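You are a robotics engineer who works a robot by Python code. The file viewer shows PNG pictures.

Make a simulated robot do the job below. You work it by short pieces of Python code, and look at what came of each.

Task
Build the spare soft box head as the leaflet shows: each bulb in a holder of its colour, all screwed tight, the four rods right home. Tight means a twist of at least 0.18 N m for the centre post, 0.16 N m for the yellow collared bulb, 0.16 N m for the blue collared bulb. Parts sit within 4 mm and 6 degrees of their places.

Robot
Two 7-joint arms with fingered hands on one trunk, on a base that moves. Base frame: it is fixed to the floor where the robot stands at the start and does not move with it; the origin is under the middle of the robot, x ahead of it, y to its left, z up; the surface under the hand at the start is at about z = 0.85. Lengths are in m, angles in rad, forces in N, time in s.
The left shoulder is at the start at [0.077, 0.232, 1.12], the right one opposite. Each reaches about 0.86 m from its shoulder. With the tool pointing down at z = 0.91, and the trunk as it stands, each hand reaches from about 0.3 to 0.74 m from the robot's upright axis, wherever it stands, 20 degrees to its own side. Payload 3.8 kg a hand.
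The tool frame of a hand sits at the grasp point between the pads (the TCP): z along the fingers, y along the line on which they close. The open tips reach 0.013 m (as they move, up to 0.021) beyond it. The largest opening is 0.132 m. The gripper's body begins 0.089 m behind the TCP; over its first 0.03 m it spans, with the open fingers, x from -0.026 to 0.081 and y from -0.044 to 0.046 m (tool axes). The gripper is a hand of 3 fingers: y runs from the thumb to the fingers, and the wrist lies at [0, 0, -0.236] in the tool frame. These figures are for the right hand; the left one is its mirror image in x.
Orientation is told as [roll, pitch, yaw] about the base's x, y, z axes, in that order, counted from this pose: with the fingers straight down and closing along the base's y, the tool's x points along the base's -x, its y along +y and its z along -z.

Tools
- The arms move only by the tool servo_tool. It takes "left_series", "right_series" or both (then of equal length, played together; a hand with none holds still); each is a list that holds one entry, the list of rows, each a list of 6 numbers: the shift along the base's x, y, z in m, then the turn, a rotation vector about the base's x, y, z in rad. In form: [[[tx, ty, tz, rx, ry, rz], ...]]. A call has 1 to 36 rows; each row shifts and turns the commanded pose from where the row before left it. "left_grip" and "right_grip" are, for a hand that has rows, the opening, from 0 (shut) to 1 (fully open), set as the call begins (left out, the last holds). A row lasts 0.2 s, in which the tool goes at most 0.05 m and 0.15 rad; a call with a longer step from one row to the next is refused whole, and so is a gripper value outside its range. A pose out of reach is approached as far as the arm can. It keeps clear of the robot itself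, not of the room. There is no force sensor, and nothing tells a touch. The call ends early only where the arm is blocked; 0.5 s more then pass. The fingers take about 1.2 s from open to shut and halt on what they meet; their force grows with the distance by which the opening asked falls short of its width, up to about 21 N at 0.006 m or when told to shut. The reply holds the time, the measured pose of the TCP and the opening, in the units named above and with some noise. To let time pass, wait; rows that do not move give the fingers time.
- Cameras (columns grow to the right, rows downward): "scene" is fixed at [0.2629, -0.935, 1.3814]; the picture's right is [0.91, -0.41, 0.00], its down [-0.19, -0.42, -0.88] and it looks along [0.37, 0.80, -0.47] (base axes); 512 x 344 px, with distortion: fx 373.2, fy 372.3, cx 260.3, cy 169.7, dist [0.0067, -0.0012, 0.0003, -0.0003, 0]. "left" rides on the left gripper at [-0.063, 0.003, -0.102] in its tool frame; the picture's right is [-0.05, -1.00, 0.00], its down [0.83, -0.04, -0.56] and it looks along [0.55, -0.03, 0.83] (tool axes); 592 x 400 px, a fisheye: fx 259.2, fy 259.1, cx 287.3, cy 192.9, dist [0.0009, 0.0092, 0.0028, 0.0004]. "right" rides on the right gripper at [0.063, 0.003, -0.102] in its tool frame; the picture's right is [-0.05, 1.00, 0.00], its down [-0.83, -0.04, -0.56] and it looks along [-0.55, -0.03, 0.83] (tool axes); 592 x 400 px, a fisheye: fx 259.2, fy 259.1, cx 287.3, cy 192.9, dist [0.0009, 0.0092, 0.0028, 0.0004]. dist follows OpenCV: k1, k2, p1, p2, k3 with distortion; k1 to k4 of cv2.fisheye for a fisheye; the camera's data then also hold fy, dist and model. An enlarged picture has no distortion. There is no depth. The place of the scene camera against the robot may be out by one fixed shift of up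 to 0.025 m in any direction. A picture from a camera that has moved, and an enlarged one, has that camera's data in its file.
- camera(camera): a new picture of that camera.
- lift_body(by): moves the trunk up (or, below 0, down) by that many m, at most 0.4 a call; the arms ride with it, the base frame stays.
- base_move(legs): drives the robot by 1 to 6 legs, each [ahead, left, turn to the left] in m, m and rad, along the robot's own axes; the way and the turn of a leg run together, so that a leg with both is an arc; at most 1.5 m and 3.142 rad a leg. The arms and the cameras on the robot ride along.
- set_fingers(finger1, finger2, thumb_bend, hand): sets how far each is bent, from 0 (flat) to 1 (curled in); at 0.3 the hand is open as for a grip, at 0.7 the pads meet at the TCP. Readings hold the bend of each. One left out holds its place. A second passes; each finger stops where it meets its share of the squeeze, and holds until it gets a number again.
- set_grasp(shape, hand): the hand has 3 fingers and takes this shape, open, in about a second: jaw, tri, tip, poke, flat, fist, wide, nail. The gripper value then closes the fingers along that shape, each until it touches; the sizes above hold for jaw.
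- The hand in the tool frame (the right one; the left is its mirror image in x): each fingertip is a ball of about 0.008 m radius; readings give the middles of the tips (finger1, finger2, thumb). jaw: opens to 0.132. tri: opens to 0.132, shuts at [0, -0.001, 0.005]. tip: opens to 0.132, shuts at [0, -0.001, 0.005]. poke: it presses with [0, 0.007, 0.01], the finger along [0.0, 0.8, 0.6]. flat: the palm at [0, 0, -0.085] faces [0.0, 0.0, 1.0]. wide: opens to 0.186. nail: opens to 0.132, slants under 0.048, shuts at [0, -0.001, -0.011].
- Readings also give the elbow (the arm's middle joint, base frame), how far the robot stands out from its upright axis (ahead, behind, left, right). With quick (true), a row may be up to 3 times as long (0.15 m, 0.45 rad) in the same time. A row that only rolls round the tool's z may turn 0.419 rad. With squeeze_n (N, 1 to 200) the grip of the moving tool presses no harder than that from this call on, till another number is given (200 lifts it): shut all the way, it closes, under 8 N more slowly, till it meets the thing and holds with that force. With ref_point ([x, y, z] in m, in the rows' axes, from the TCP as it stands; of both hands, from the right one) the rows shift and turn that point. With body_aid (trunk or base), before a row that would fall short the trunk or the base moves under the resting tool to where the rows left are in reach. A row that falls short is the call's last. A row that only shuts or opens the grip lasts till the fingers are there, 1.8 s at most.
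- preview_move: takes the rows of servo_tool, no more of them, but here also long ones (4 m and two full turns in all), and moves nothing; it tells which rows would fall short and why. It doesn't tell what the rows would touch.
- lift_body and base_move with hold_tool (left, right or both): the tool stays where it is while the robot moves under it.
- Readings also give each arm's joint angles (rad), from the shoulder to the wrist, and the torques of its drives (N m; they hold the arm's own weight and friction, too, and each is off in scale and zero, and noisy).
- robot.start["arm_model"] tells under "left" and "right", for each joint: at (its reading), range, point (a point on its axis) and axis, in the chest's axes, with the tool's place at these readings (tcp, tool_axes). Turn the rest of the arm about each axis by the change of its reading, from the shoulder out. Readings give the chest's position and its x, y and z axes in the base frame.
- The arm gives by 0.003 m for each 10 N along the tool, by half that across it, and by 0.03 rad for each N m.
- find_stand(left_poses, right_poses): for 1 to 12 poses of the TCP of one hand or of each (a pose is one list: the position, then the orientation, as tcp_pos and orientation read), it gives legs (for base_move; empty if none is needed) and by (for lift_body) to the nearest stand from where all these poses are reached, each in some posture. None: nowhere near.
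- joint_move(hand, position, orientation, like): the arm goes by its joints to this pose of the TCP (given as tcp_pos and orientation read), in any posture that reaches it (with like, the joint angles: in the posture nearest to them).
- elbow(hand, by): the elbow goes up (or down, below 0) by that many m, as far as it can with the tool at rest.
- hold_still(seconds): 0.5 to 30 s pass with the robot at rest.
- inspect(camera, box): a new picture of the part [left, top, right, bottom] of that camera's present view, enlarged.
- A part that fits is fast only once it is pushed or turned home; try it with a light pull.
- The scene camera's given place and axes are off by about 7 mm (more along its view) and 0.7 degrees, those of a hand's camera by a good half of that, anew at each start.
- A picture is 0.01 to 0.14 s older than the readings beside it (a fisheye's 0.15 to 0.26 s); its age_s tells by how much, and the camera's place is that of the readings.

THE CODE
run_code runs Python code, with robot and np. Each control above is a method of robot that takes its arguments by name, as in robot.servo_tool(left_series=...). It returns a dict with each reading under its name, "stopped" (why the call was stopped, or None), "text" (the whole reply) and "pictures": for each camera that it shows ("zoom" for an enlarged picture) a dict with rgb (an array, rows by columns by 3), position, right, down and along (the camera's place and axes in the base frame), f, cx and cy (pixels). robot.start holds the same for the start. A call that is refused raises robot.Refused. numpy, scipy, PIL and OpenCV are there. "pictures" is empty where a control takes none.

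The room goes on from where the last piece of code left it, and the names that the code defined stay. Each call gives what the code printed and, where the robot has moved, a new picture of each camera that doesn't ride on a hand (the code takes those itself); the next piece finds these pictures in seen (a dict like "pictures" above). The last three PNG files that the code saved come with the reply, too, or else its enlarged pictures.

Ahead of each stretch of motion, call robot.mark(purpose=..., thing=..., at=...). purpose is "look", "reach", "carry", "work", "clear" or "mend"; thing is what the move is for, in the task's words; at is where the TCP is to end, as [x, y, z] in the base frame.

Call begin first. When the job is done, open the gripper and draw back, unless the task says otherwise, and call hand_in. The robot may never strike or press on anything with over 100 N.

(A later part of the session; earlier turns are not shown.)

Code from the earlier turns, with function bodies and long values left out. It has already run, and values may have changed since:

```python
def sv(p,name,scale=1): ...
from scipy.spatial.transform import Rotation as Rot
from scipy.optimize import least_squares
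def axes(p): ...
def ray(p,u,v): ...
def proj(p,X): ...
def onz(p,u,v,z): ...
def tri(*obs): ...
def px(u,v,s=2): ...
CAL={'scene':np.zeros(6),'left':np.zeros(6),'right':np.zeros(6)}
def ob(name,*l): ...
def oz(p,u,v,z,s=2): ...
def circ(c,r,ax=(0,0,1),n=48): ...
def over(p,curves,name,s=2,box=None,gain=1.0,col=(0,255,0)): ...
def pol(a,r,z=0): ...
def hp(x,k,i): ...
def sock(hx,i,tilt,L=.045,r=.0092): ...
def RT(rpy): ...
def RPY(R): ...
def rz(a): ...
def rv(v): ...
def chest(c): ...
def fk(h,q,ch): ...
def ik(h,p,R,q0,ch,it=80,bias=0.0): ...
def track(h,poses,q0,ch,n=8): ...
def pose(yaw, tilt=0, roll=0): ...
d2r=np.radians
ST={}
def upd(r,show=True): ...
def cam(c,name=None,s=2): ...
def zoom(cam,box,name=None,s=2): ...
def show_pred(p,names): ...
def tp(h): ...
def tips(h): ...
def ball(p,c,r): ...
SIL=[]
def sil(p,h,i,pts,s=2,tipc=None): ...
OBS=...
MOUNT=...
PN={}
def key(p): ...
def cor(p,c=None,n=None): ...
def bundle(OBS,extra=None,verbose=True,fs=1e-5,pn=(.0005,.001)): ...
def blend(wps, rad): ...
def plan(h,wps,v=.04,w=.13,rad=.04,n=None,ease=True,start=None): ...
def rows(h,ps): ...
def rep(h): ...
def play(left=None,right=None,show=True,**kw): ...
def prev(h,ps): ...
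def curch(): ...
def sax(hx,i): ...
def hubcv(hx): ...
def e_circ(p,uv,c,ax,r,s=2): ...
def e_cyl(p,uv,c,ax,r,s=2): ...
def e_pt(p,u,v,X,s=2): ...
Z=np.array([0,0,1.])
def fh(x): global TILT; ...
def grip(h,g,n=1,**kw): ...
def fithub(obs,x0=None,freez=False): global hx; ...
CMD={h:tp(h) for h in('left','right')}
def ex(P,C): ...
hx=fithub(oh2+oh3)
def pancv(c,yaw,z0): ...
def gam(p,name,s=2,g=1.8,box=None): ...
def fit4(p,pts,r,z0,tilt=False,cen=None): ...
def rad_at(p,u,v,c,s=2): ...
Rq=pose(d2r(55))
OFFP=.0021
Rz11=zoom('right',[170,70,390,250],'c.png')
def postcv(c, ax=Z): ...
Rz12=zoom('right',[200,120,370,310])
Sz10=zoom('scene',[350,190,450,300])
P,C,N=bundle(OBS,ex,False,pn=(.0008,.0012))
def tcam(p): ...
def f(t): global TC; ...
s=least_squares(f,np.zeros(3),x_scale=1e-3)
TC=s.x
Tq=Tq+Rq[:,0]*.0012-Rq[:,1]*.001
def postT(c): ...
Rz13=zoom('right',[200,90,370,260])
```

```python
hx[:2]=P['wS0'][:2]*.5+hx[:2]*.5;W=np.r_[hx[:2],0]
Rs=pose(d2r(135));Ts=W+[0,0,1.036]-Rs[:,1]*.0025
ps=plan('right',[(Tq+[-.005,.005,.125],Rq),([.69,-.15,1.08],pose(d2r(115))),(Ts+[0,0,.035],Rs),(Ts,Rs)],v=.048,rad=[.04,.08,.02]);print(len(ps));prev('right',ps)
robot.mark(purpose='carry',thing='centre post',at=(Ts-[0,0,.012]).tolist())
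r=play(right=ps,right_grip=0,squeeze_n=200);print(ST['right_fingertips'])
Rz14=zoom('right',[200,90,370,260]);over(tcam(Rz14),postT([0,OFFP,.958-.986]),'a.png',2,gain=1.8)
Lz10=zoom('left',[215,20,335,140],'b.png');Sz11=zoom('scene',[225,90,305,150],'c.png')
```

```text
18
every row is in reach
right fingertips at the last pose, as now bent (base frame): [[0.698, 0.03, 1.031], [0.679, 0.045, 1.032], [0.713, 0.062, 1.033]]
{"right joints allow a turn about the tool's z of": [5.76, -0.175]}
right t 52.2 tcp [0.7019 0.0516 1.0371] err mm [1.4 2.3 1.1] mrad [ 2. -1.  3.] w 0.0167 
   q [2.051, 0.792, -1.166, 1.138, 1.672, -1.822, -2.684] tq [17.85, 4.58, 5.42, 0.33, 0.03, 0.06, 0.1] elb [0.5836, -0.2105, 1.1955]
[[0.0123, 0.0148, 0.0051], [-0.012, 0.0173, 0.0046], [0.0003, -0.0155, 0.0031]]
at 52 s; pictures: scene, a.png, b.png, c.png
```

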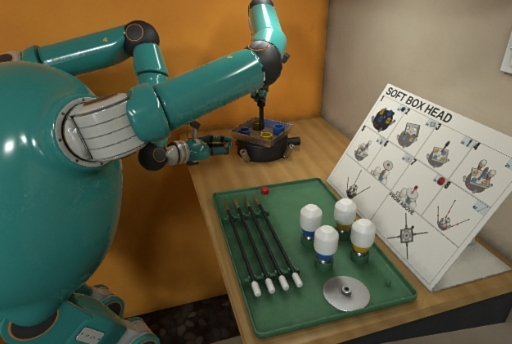

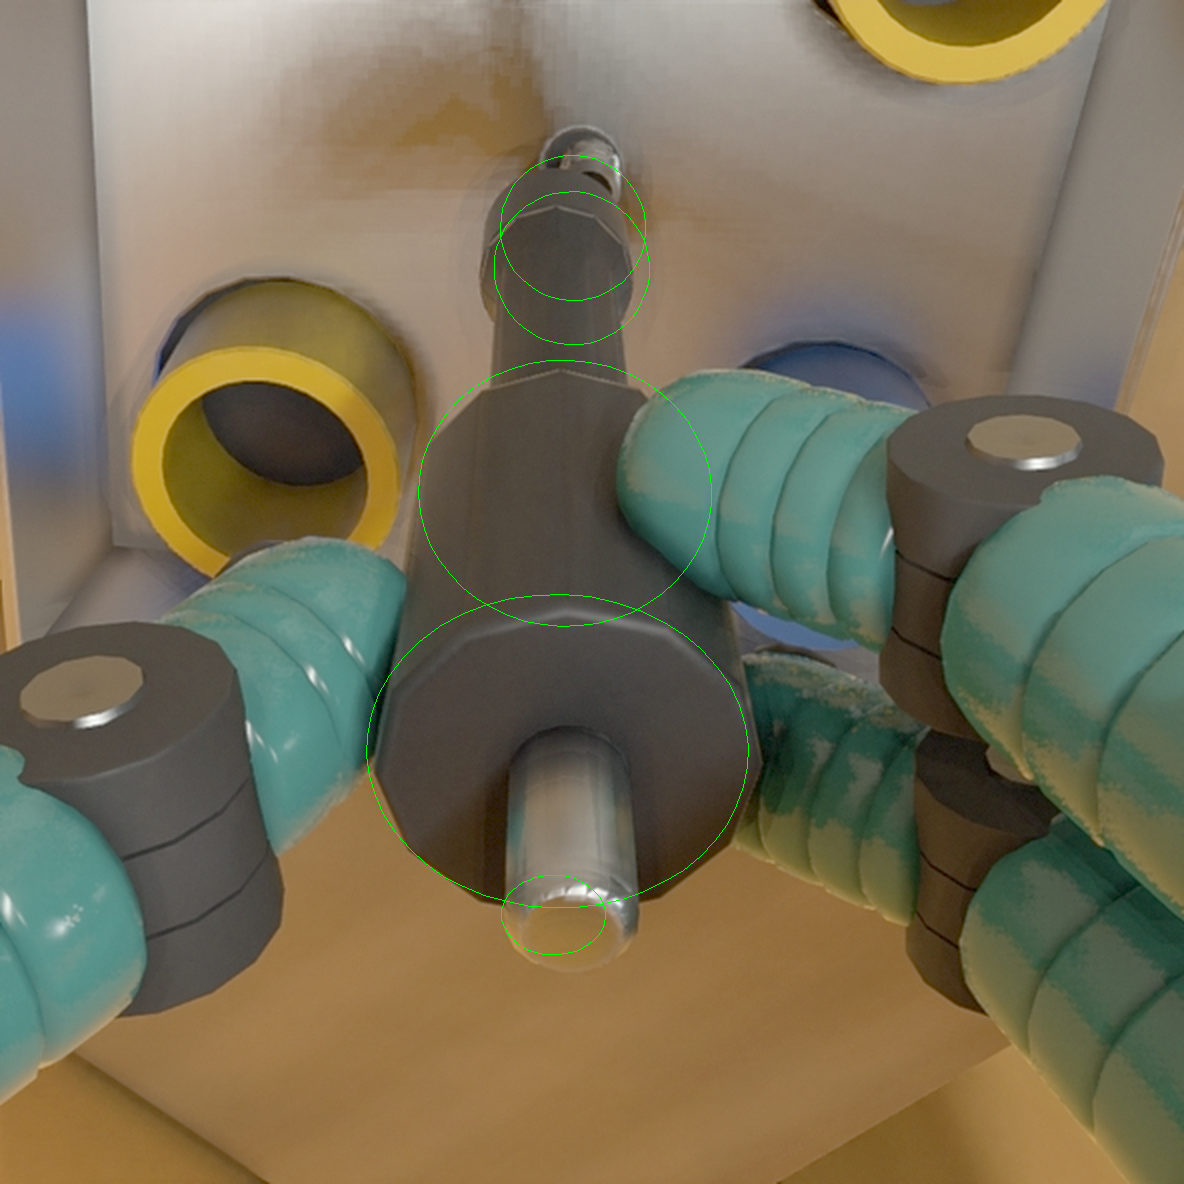

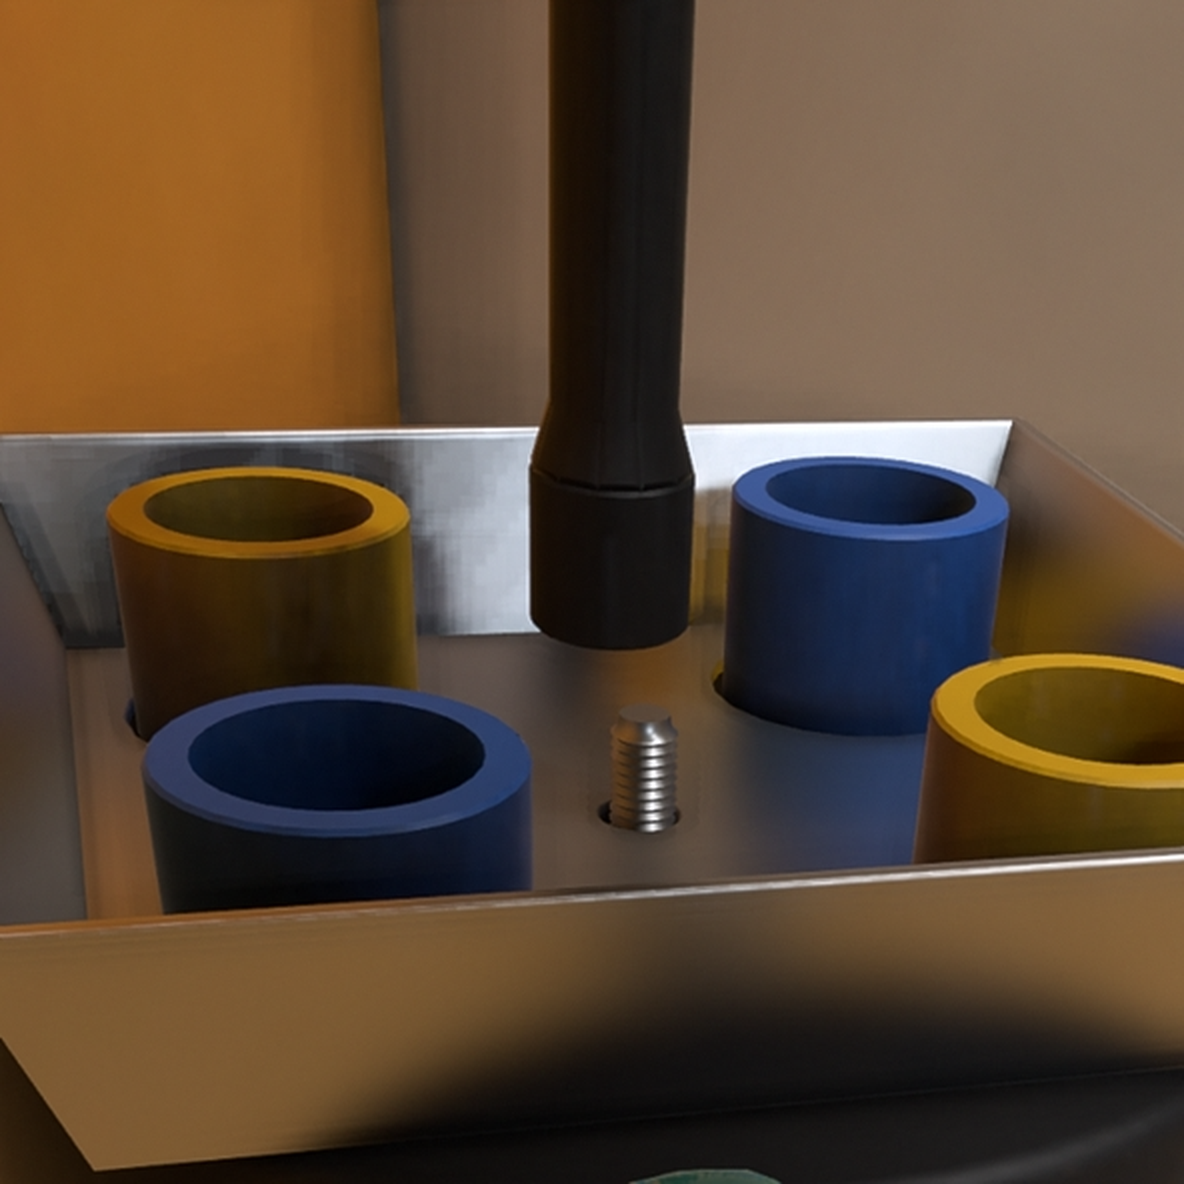

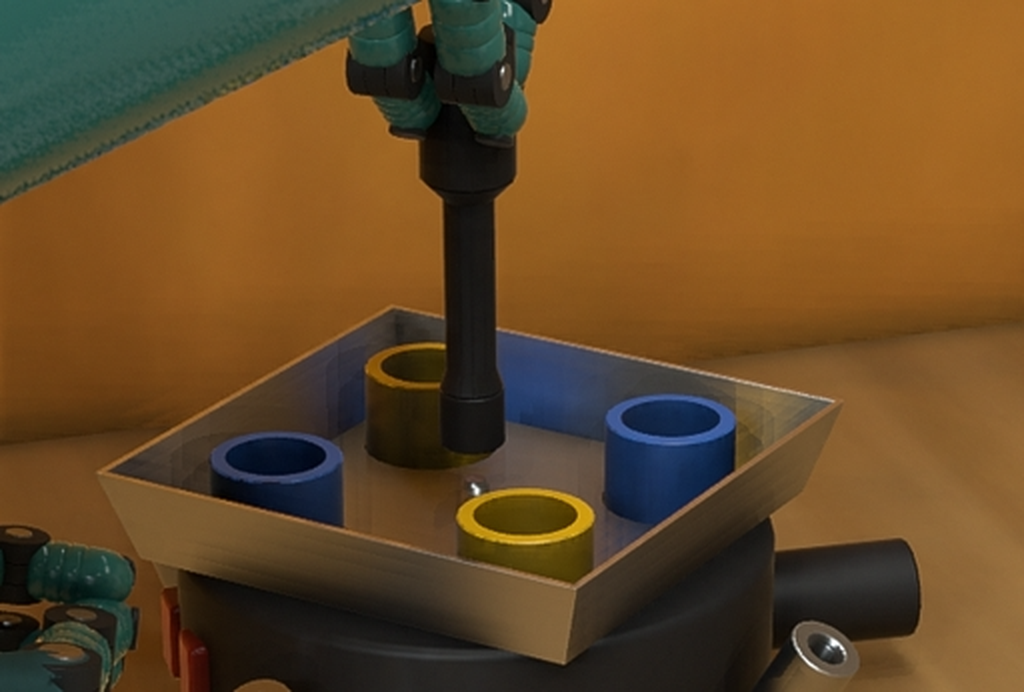

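```python
def align(p,fn,sp=.0015):
    k=key(p);base=PN.get(k,np.zeros(6)).copy()
    def f(t):
        PN[k]=np.r_[t,0,0,0];return np.r_[np.array(fn())/.0002,t/sp]
    s=least_squares(f,np.zeros(3),x_scale=1e-3);f(s.x);print('align',p['cam'],s.x*1e3,'max res mm',np.abs(s.fun[:-3]).max()*.2)
def hpts(p,l): return lambda:sum([e_pt(p,u,v,hp(hx,k,i)) for u,v,k,i in l],[])
align(Lz10,hpts(Lz10,[(337,751,'H',2),(258,506,'H',1),(871,493,'H',0),(644,713,'S',0)]))
print(np.array(hpts(Sz11,[(276,455,'H',2),(525,512,'H',3),(670,415,'H',0),(473,477,'S',0)])())*1e3)
align(Rz14,lambda:e_circ(Rz14,[(163,465),(367,490),(260,381),(190,410)],hp(hx,'H',1),Z,.0135)+e_circ(Rz14,[(965,45),(900,30),(1030,25)],hp(hx,'H',3),Z,.0135)+e_cyl(Rz14,[(556,155),(617,158)],hp(hx,'S',0),Z,.0039)[:0])
def axv(a,b): v=np.array([a,b,1.]);return v/np.linalg.norm(v)
def f(y):
    c=y[:3];a=axv(*y[3:5]);rf,rs_=y[5:7]
    o=e_cyl(Lz10,[(531,500),(531,610),(694,490),(689,615)],c,a,rf)+e_circ(Lz10,[(612,649)],c,a,rf)+e_cyl(Lz10,[(551,20),(550,380),(694,20),(682,380)],c,a,rs_)
    o+=e_cyl(Sz11,[(441,405),(442,440),(504,405),(505,440)],c,a,rf)+e_circ(Sz11,[(473,455)],c,a,rf)+e_cyl(Sz11,[(444,220),(446,360),(494,220),(496,360)],c,a,rs_)+e_cyl(Sz11,[(419,150),(516,160)],c,a,.0128)
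    o+=e_circ(Rz14,[(557,168)],c,a,rf)+e_cyl(Rz14,[(483,245),(632,260)],c,a,rf)+e_pt(Rz14,572,925,c+a*.130)
    return np.array(o)*1e3
s=least_squares(f,np.r_[W[:2],.934,0,0,.009,.007],x_scale=1e-3);print(s.x,np.round(s.fun,1));print('foot-stud',(s.x[:3]-hp(hx,'S',0))*1e3);pfit=s.x
```

```text
align left [-0.8781 -0.7404  0.7984] max res mm 0.25305830308652855
[ 0.1424 -0.0916 -0.0836 -0.1746 -0.1245 -0.4362  0.0572 -0.3411 -0.6974  0.6115 -0.4387 -0.3677]
align right [ 0.563   0.3999 -0.4666] max res mm 0.7184673566959265
[ 0.7001  0.0523  0.9333 -0.0239 -0.0176  0.0087  0.0067] [ 0.1  0.3  0.   0.1 -0.  -0.1  0.1  0.1  0.2 -0.2 -0.3 -0.2 -0.1  0.4 -0.3  0.1  0.  -0.1 -0.2  0.  -0.3  0.2  0.2  0.3 -0.2 -0.3]
foot-stud [1.4143 4.7733 9.1102]
at 52 s; pictures: none, as the robot has not moved
```

```python
def about(pose_,c,w,t=(0,0,0)):
    R=rv(w);return c+R@(pose_[0]-c)+np.array(t),R@pose_[1]
tg=about(CMD['right'],pfit[:3],[pfit[4],-pfit[3],0],hp(hx,'S',0)+[0,0,.0035]-pfit[:3])
r=play(right=plan('right',[tg],v=.006))
Lz10=zoom('left',[215,20,335,140],'b.png');Sz11=zoom('scene',[225,90,305,150],'c.png');Rz14=zoom('right',[240,90,330,180]);gam(Rz14,'a.png')
```

```text
{"right joints allow a turn about the tool's z of": [5.76, -0.175]}
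right t 53.0 tcp [0.7016 0.0473 1.0328] err mm [0.1 0.9 2.4] mrad [ 1. -9.  2.] w 0.0167 
   q [2.046, 0.784, -1.171, 1.112, 1.676, -1.84, -2.702] tq [17.98, 4.35, 5.26, 0.49, -0.03, 0.0, 0.06] elb [0.5806, -0.2102, 1.1933]
at 53 s; pictures: scene, b.png, c.png, a.png
```

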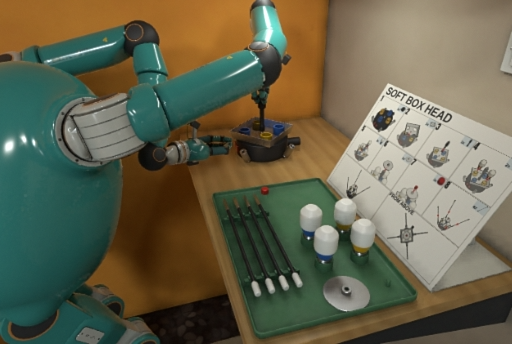

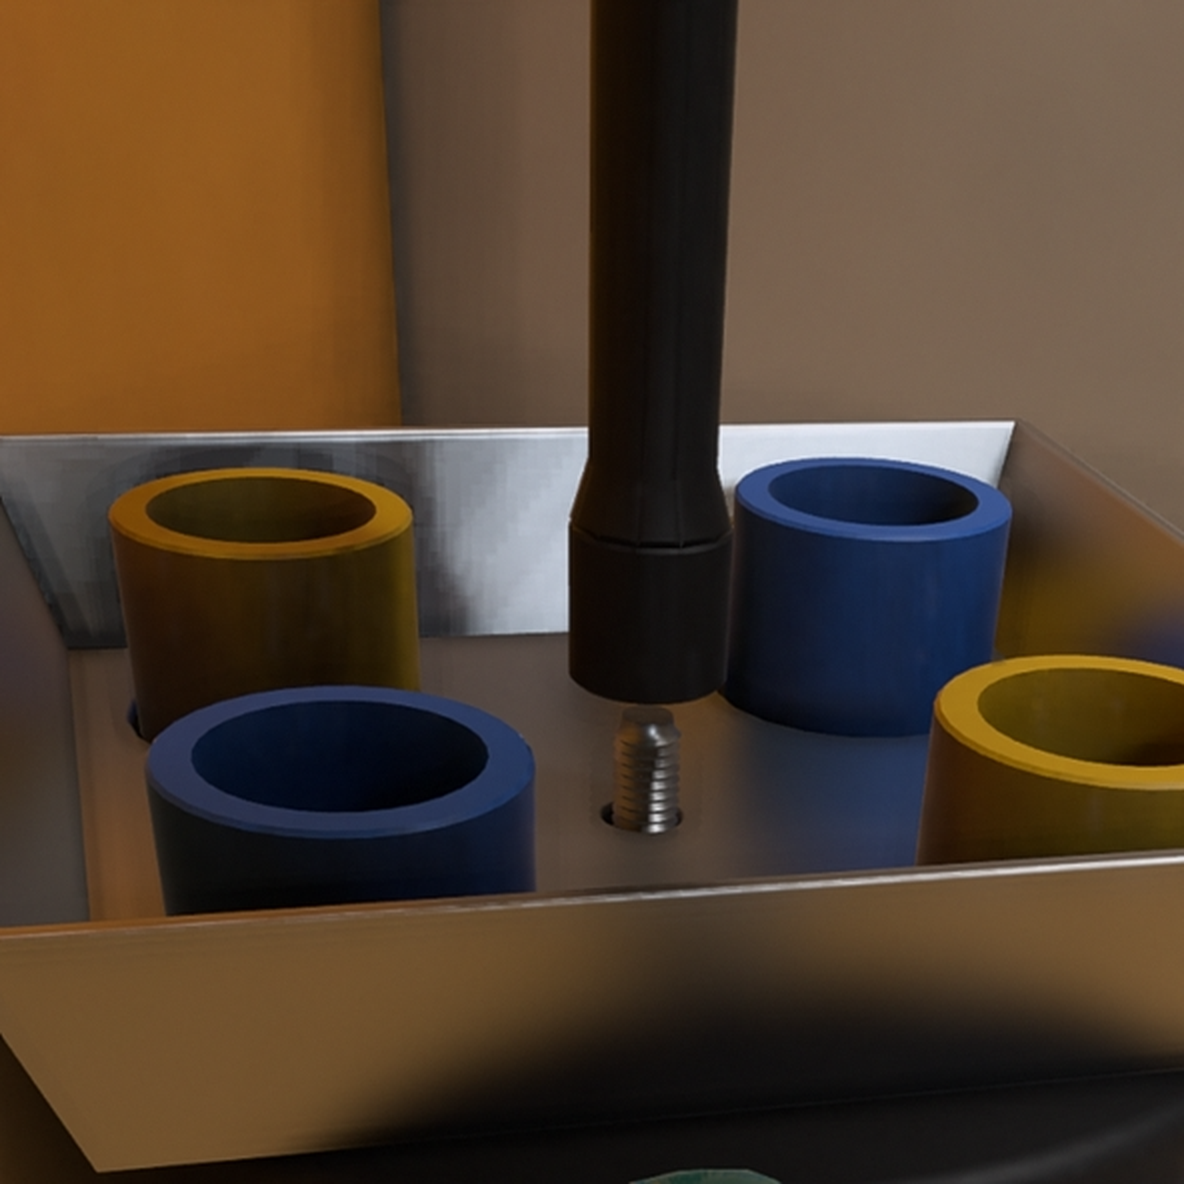

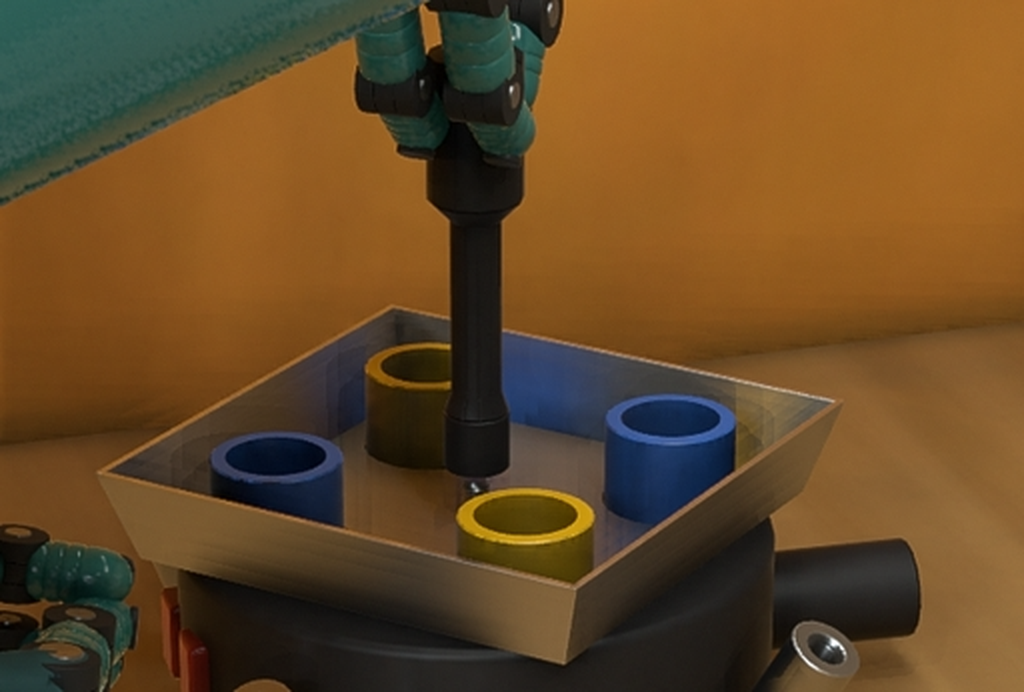

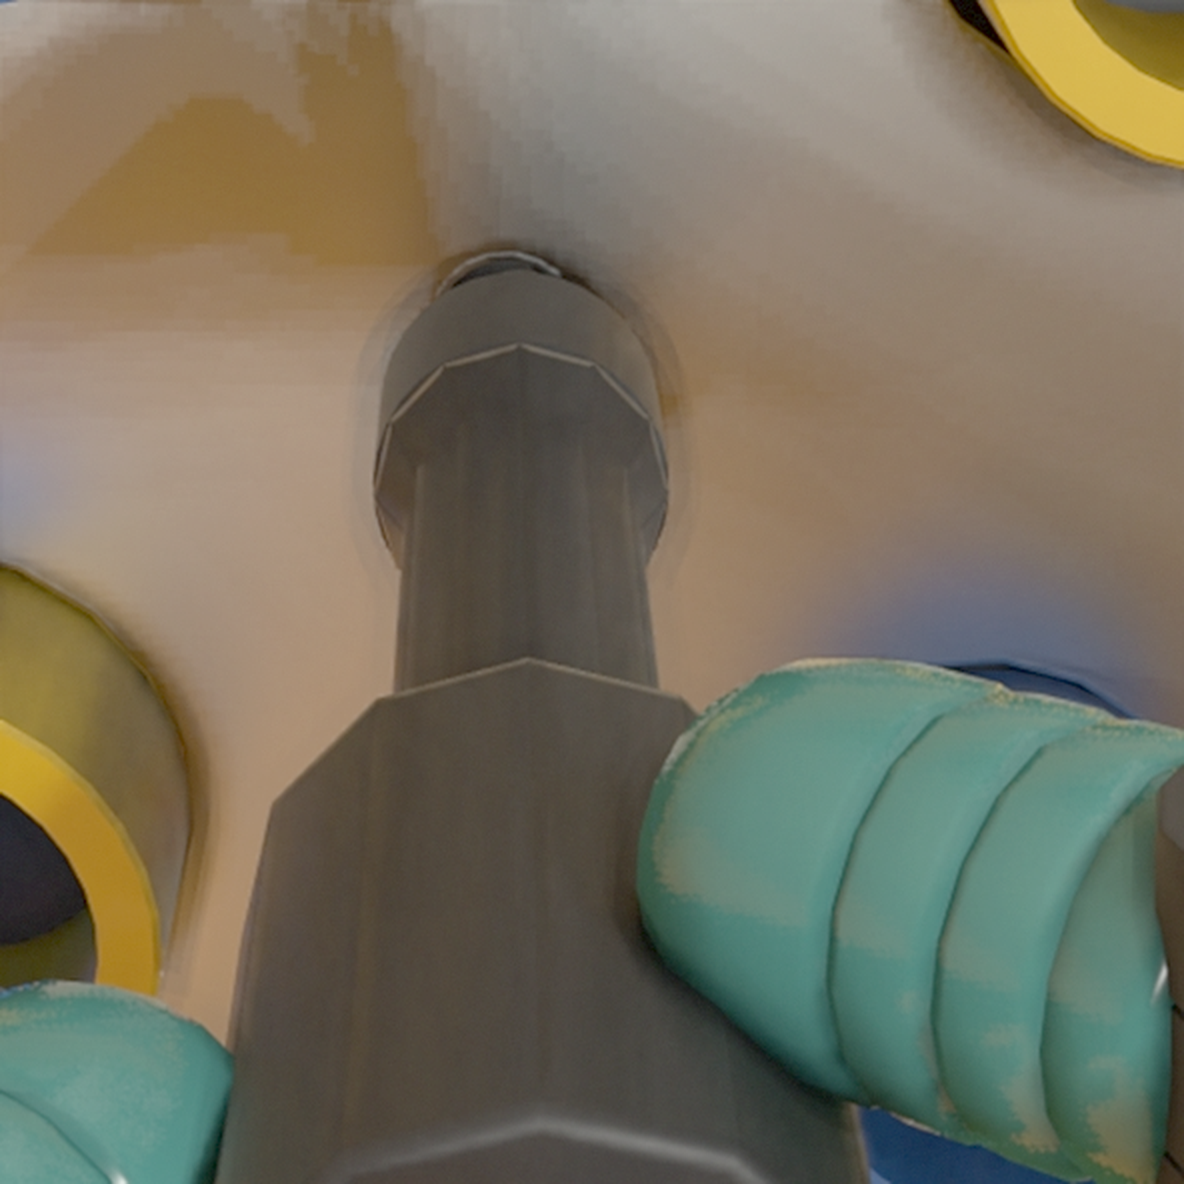

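```python
p0,R_=CMD['right']
r=play(right=plan('right',[(p0+[-.0006,0,-.008],R_)],v=.003))
Lz10=zoom('left',[215,20,335,140],'b.png');Rz14=zoom('right',[200,90,370,260]);over(tcam(Rz14),postT([0,OFFP,.958-.986]),'a.png',2,gain=1.8)
```

```text
{"right joints allow a turn about the tool's z of": [5.76, -0.175]}
right t 54.3 tcp [0.7006 0.0454 1.0231] err mm [-0.3 -1.   0.7] mrad [ 4. -1.  3.] w 0.0167 
   q [2.028, 0.785, -1.169, 1.124, 1.674, -1.827, -2.697] tq [18.0, 4.46, 5.21, 0.51, 0.0, -0.06, 0.1] elb [0.5828, -0.2084, 1.1859]
at 54 s; pictures: scene, b.png, a.png
```

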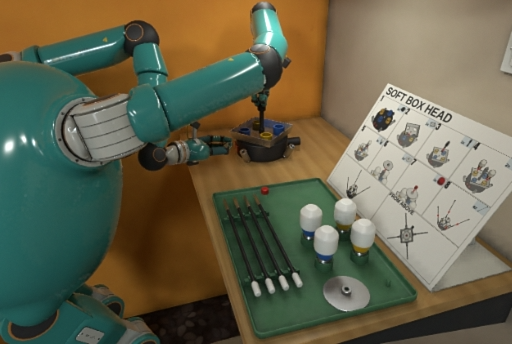

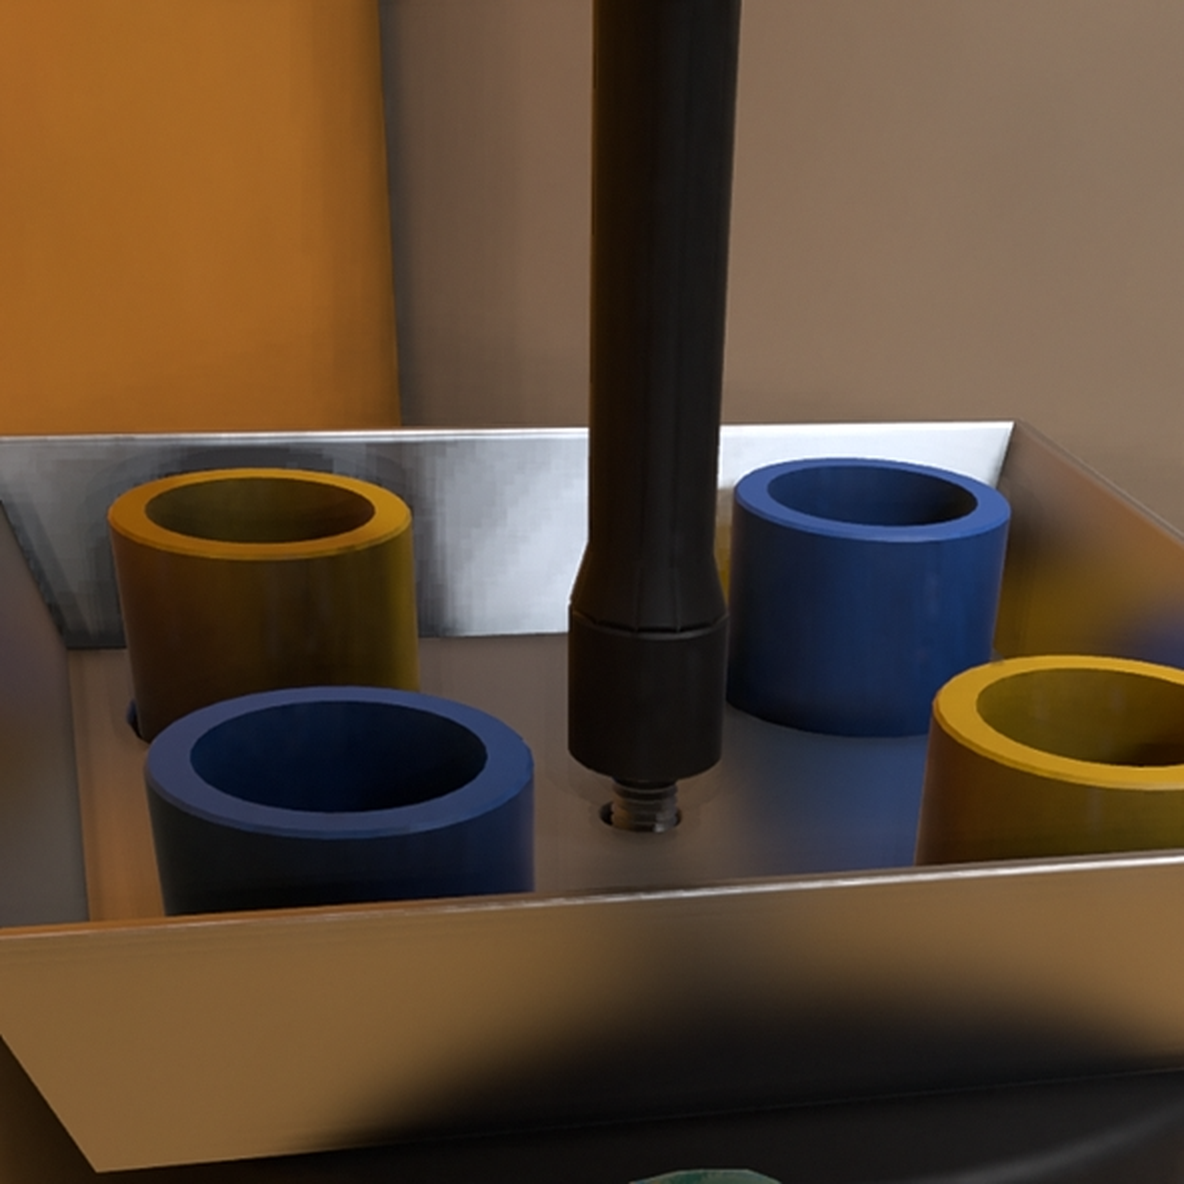

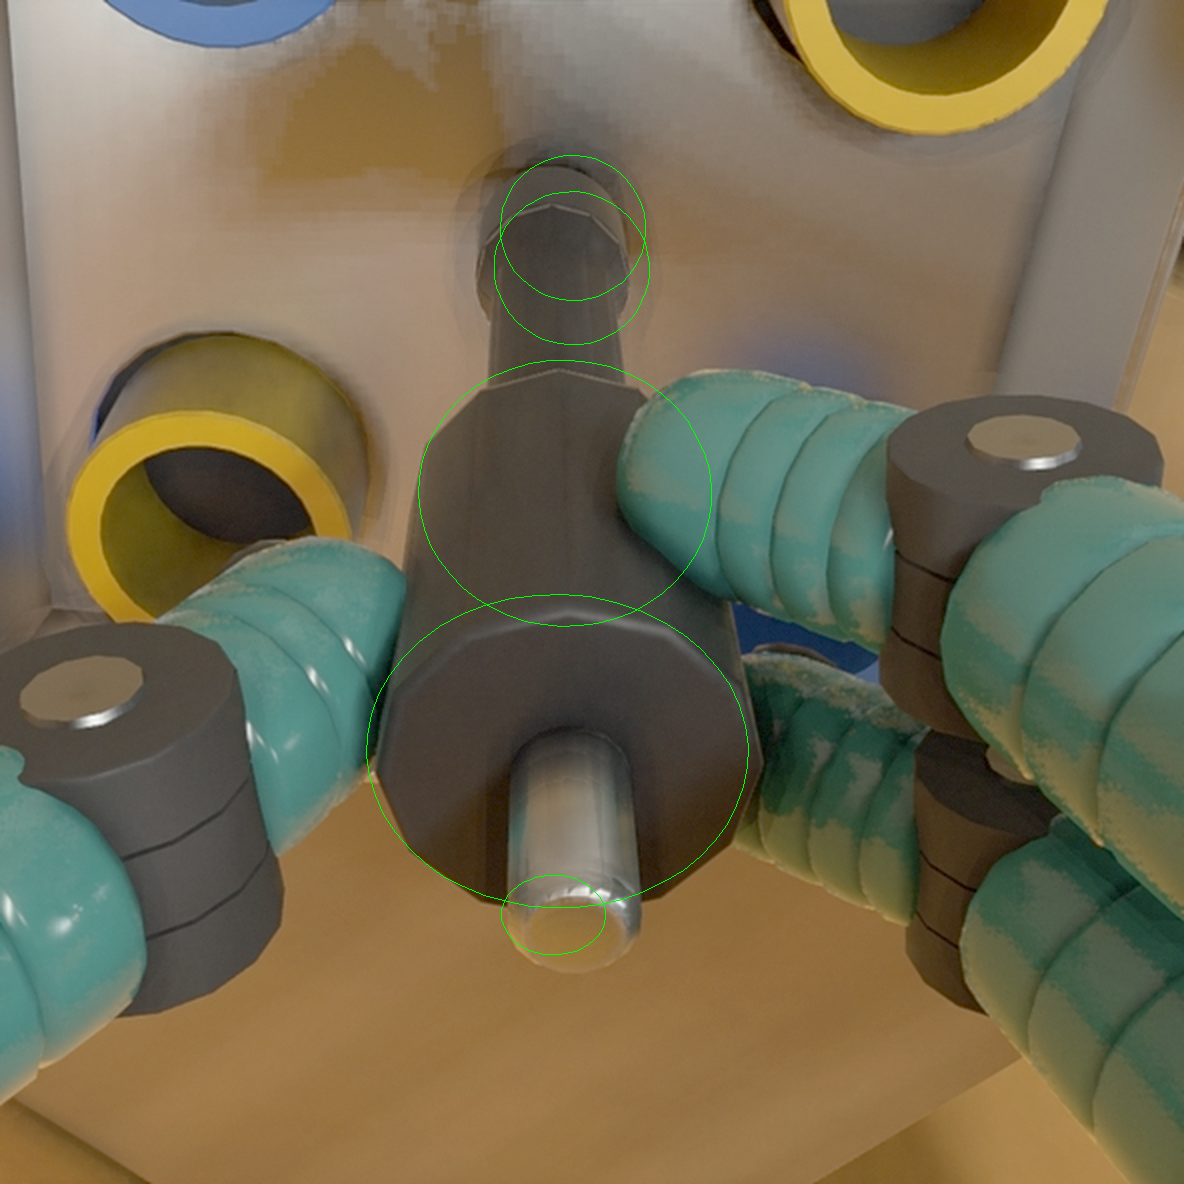

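```python
p0,R_=CMD['right']
r=play(right=plan('right',[(p0+[0,0,-.0045],R_)],v=.003))
def lz(name,box=(255,55,315,115),g=1.8): 
    p=zoom('left',box);gam(p,name,1.5,g);return p
Lp=lz('a.png');Rz14=zoom('right',[200,90,370,260]);over(tcam(Rz14),postT([0,OFFP,.958-.986]),'b.png',1,gain=1.8)
```

```text
{"right joints allow a turn about the tool's z of": [5.76, -0.175]}
right t 55.3 tcp [0.7024 0.0472 1.0206] err mm [1.5 0.8 2.7] mrad [ 2. -3. -1.] w 0.0166 
   q [2.025, 0.785, -1.169, 1.127, 1.67, -1.826, -2.693] tq [15.99, 2.91, 3.64, 0.69, 0.54, -0.77, 0.03] elb [0.5812, -0.2113, 1.1854]
at 55 s; pictures: scene, a.png, b.png
```

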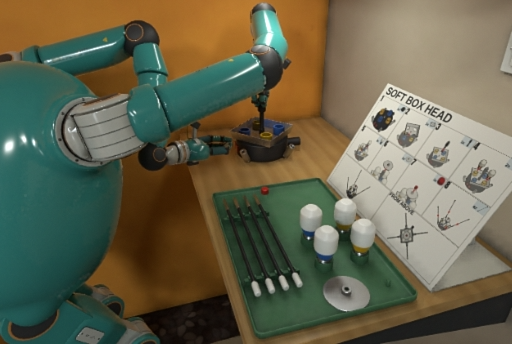

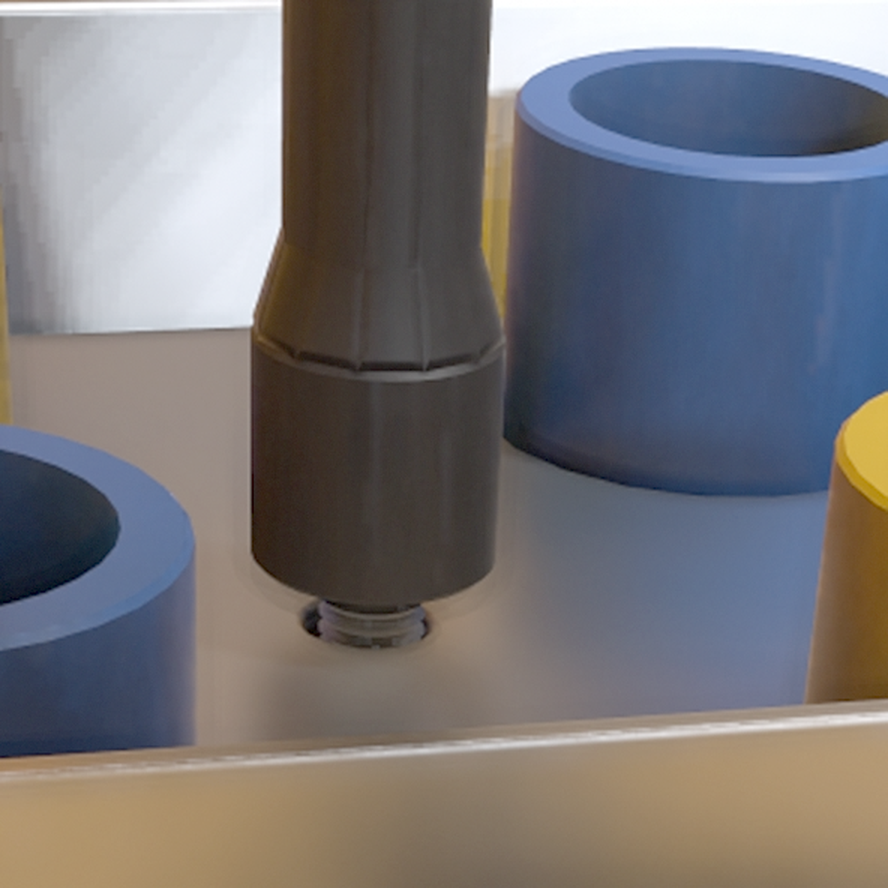

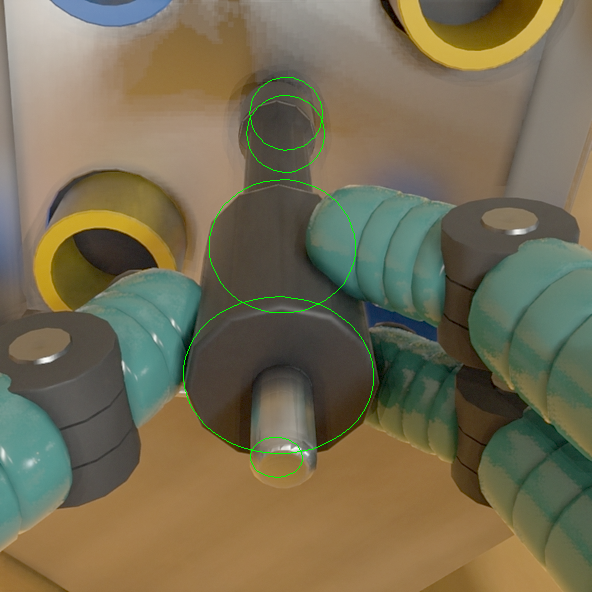

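```python
def screw(h,A,ang,dz,step=.3,shift=(0,0,0),ease=True):
    # clockwise from above by ang about the upright through A
    p0=CMD[h];m=1
    pr=lambda m:(np.minimum(1,np.minimum((np.arange(m)+1)/1.6,(m-np.arange(m))/2.)) if ease else np.ones(m))
    while pr(m).sum()*step<abs(ang)-1e-9:m+=1
    s=np.cumsum(pr(m))/pr(m).sum();sh=np.array(shift,float)
    return [about(p0,np.r_[A[:2],0],[0,0,-ang*x],np.array([0,0,dz*x])+sh*min(1,(i+1)/2)) for i,x in enumerate(s)]
p0,R_=CMD['right'];A=p0+R_@[-.001,.0028,0];sh=np.r_[np.array([.699,.0468])-A[:2],0];print(A,sh)
robot.mark(purpose='work',thing='centre post',at=(p0-[0,0,.003]).tolist())
r=play(right=screw('right',A,np.pi,-.0005,shift=sh),quick=True);A=A+sh;print(ST['right_fingertips'])
Lp=lz('a.png');Rz14=zoom('right',[200,90,370,260]);over(tcam(Rz14),postT([0,OFFP,.958-.986]),'b.png',1,gain=1.8)
```

```text
[0.6983 0.0451 1.018 ] [0.0007 0.0017 0.    ]
{"right joints allow a turn about the tool's z of": [2.443, -3.491]}
right t 58.2 tcp [0.6961 0.0478 1.0201] err mm [-0.2  2.3  2.7] mrad [ 4. -6. -3.] w 0.0168 
   q [2.047, 0.852, -1.262, 1.251, 1.721, -1.712, 0.506] tq [15.51, 4.01, 4.25, 0.28, 0.34, -0.76, 0.13] elb [0.5819, -0.2278, 1.199]
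[[0.0123, 0.0143, 0.0052], [-0.012, 0.0173, 0.0046], [-0.0007, -0.0168, 0.0031]]
at 58 s; pictures: scene, a.png, b.png
```

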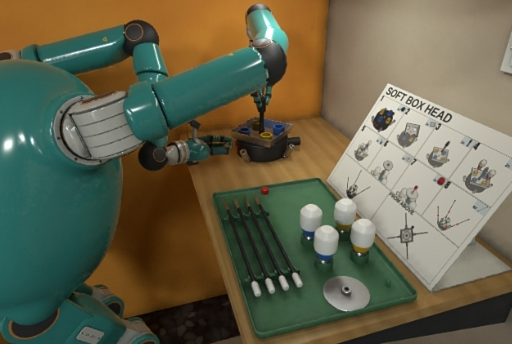

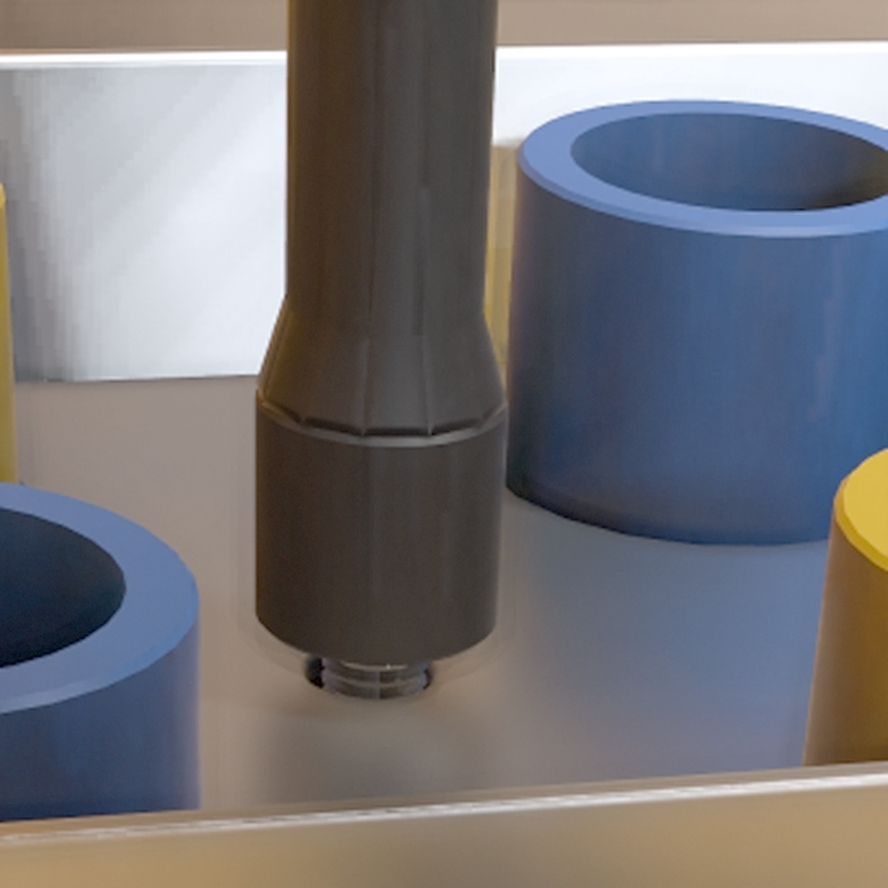

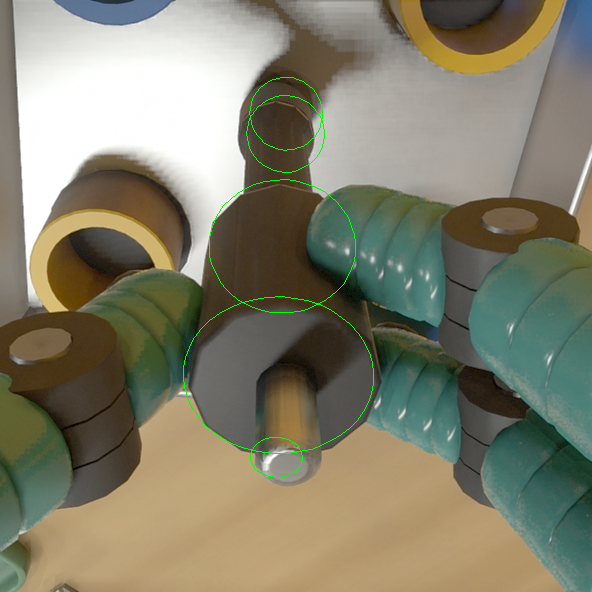

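```python
r=play(right=screw('right',A,2.25,0.0005),quick=True)
def yawof(R): return np.arctan2(-R[1,0],-R[0,0])
def rewind(A,ang,z,off,g,step=.42,hold=1):
    # open, turn back about the upright through A, ending level with the part at tool y=off
    p0,R_=CMD['right'];y0=yawof(R_);m=1
    pr=lambda m:np.minimum(1,np.minimum((np.arange(m)+1)/1.6,(m-np.arange(m))/2.))
    while pr(m).sum()*step<abs(ang)-1e-9:m+=1
    s=np.cumsum(pr(m))/pr(m).sum();R1=pose(y0);p1=np.r_[A[:2],z]-R1[:,1]*off;w=Rot.from_matrix(R1@R_.T).as_rotvec();ps=[CMD['right']]*hold
    for x in s: ps.append(about((p0+(p1-p0)*x,rv(w*x)@R_),np.r_[A[:2],0],[0,0,ang*x]))
    return play(right=ps,right_grip=g,quick=True)
A=np.array([.699,.0472,0])
r=rewind(A,5.6,1.016,.0024,.19)
Lp=lz('a.png');Rz14=zoom('right',[200,90,370,260]);over(tcam(Rz14),postT([0,OFFP,1.016-(.9122+.0034+.130)]),'b.png',1,gain=1.8)
```

```text
{"right joints allow a turn about the tool's z of": [0.349, -5.585]}
right t 60.3 tcp [0.7013 0.0492 1.0195] err mm [ 1.6 -0.5  1.6] mrad [ 3. -5.  2.] w 0.0168 
   q [2.131, 0.808, -1.393, 1.147, 1.803, -1.712, 2.698] tq [17.41, 2.73, 4.93, -0.65, 0.26, -0.11, 0.11] elb [0.5792, -0.2113, 1.2118]
{"right joints allow a turn about the tool's z of": [5.934, 0.0]}
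right t 64.8 tcp [0.7009 0.0506 1.0153] err mm [ 0.6  1.4 -0.7] mrad [4. 2. 0.] w 0.0364 
   q [2.014, 0.801, -1.155, 1.173, 1.655, -1.805, -2.878] tq [17.6, 3.67, 5.25, 0.07, -0.08, 0.07, 0.09] elb [0.5819, -0.2168, 1.1824]
at 65 s; pictures: scene, a.png, b.png
```

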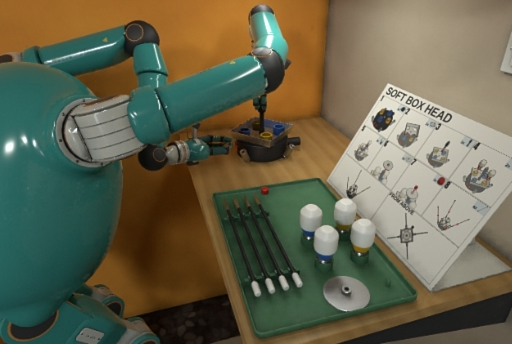

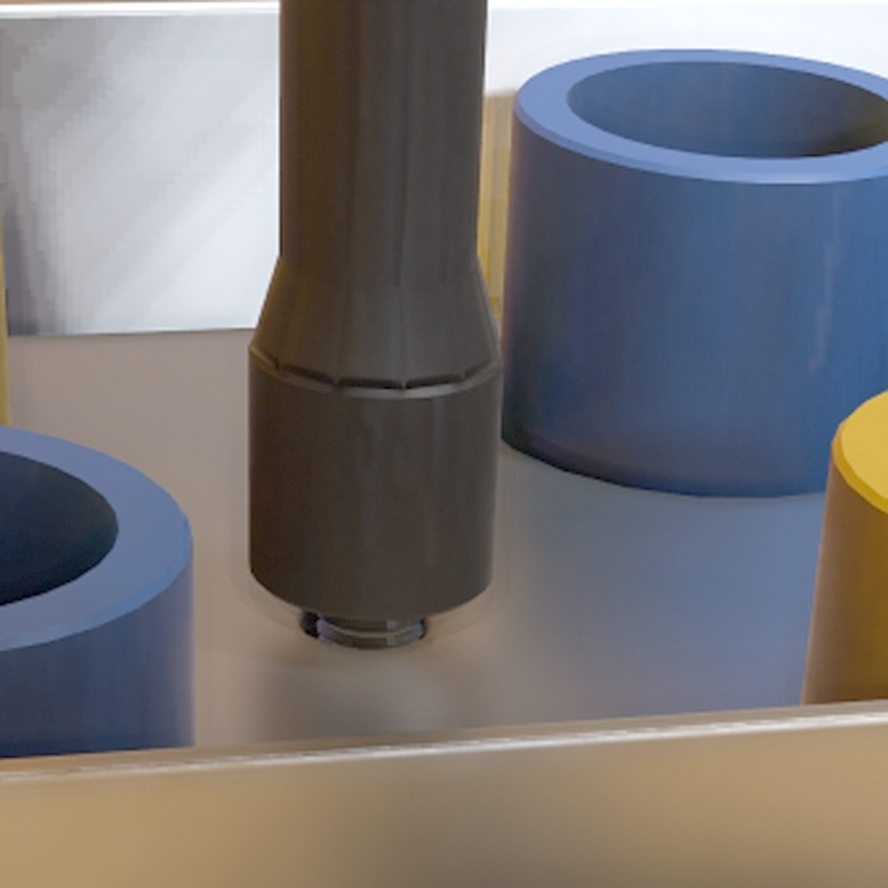

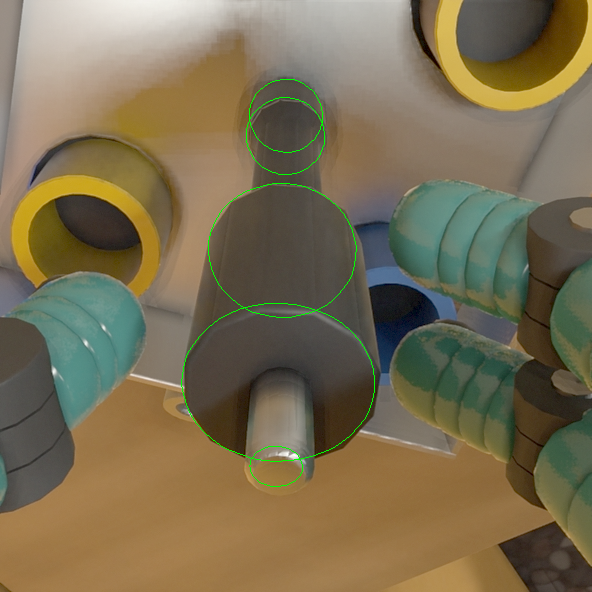

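```python
r=grip('right',0,show=False)
r=play(right=screw('right',A,5.6,-.0016,step=.4),quick=True)
Lp=lz('a.png')
r=rewind(A,5.6,1.0147,.0024,.19)
r=grip('right',0,show=False)
r=play(right=screw('right',A,5.6,-.0016,step=.4),quick=True)
Lp=lz('b.png')
```

```text
{"right joints allow a turn about the tool's z of": [5.934, 0.0]}
{"right joints allow a turn about the tool's z of": [0.349, -5.585]}
right t 69.9 tcp [0.6996 0.0502 1.0156] err mm [0.9 0.6 1.2] mrad [-2. -0. -3.] w 0.0189 
   q [2.1, 0.827, -1.365, 1.182, 1.792, -1.689, 2.712] tq [19.43, 3.46, 5.98, -0.78, 0.05, 0.14, 0.04] elb [0.5779, -0.2216, 1.209]
{"right joints allow a turn about the tool's z of": [5.934, 0.0]}
right t 74.4 tcp [0.7003 0.0502 1.0154] err mm [-0.   1.   0.7] mrad [-3.  2.  5.] w 0.036 
   q [2.019, 0.801, -1.173, 1.173, 1.663, -1.798, -2.88] tq [18.02, 4.18, 5.17, 0.33, 0.0, -0.01, 0.08] elb [0.5853, -0.2163, 1.1819]
{"right joints allow a turn about the tool's z of": [5.934, 0.0]}
{"right joints allow a turn about the tool's z of": [0.349, -5.585]}
right t 79.3 tcp [0.6999 0.0506 1.0147] err mm [1.2 1.  1.6] mrad [-2.  3. -4.] w 0.0185 
   q [2.122, 0.831, -1.386, 1.182, 1.812, -1.686, 2.712] tq [17.33, 3.12, 5.2, -1.44, -0.33, 0.49, 0.04] elb [0.5773, -0.2201, 1.2107]
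at 79 s; pictures: scene, a.png, b.png
```

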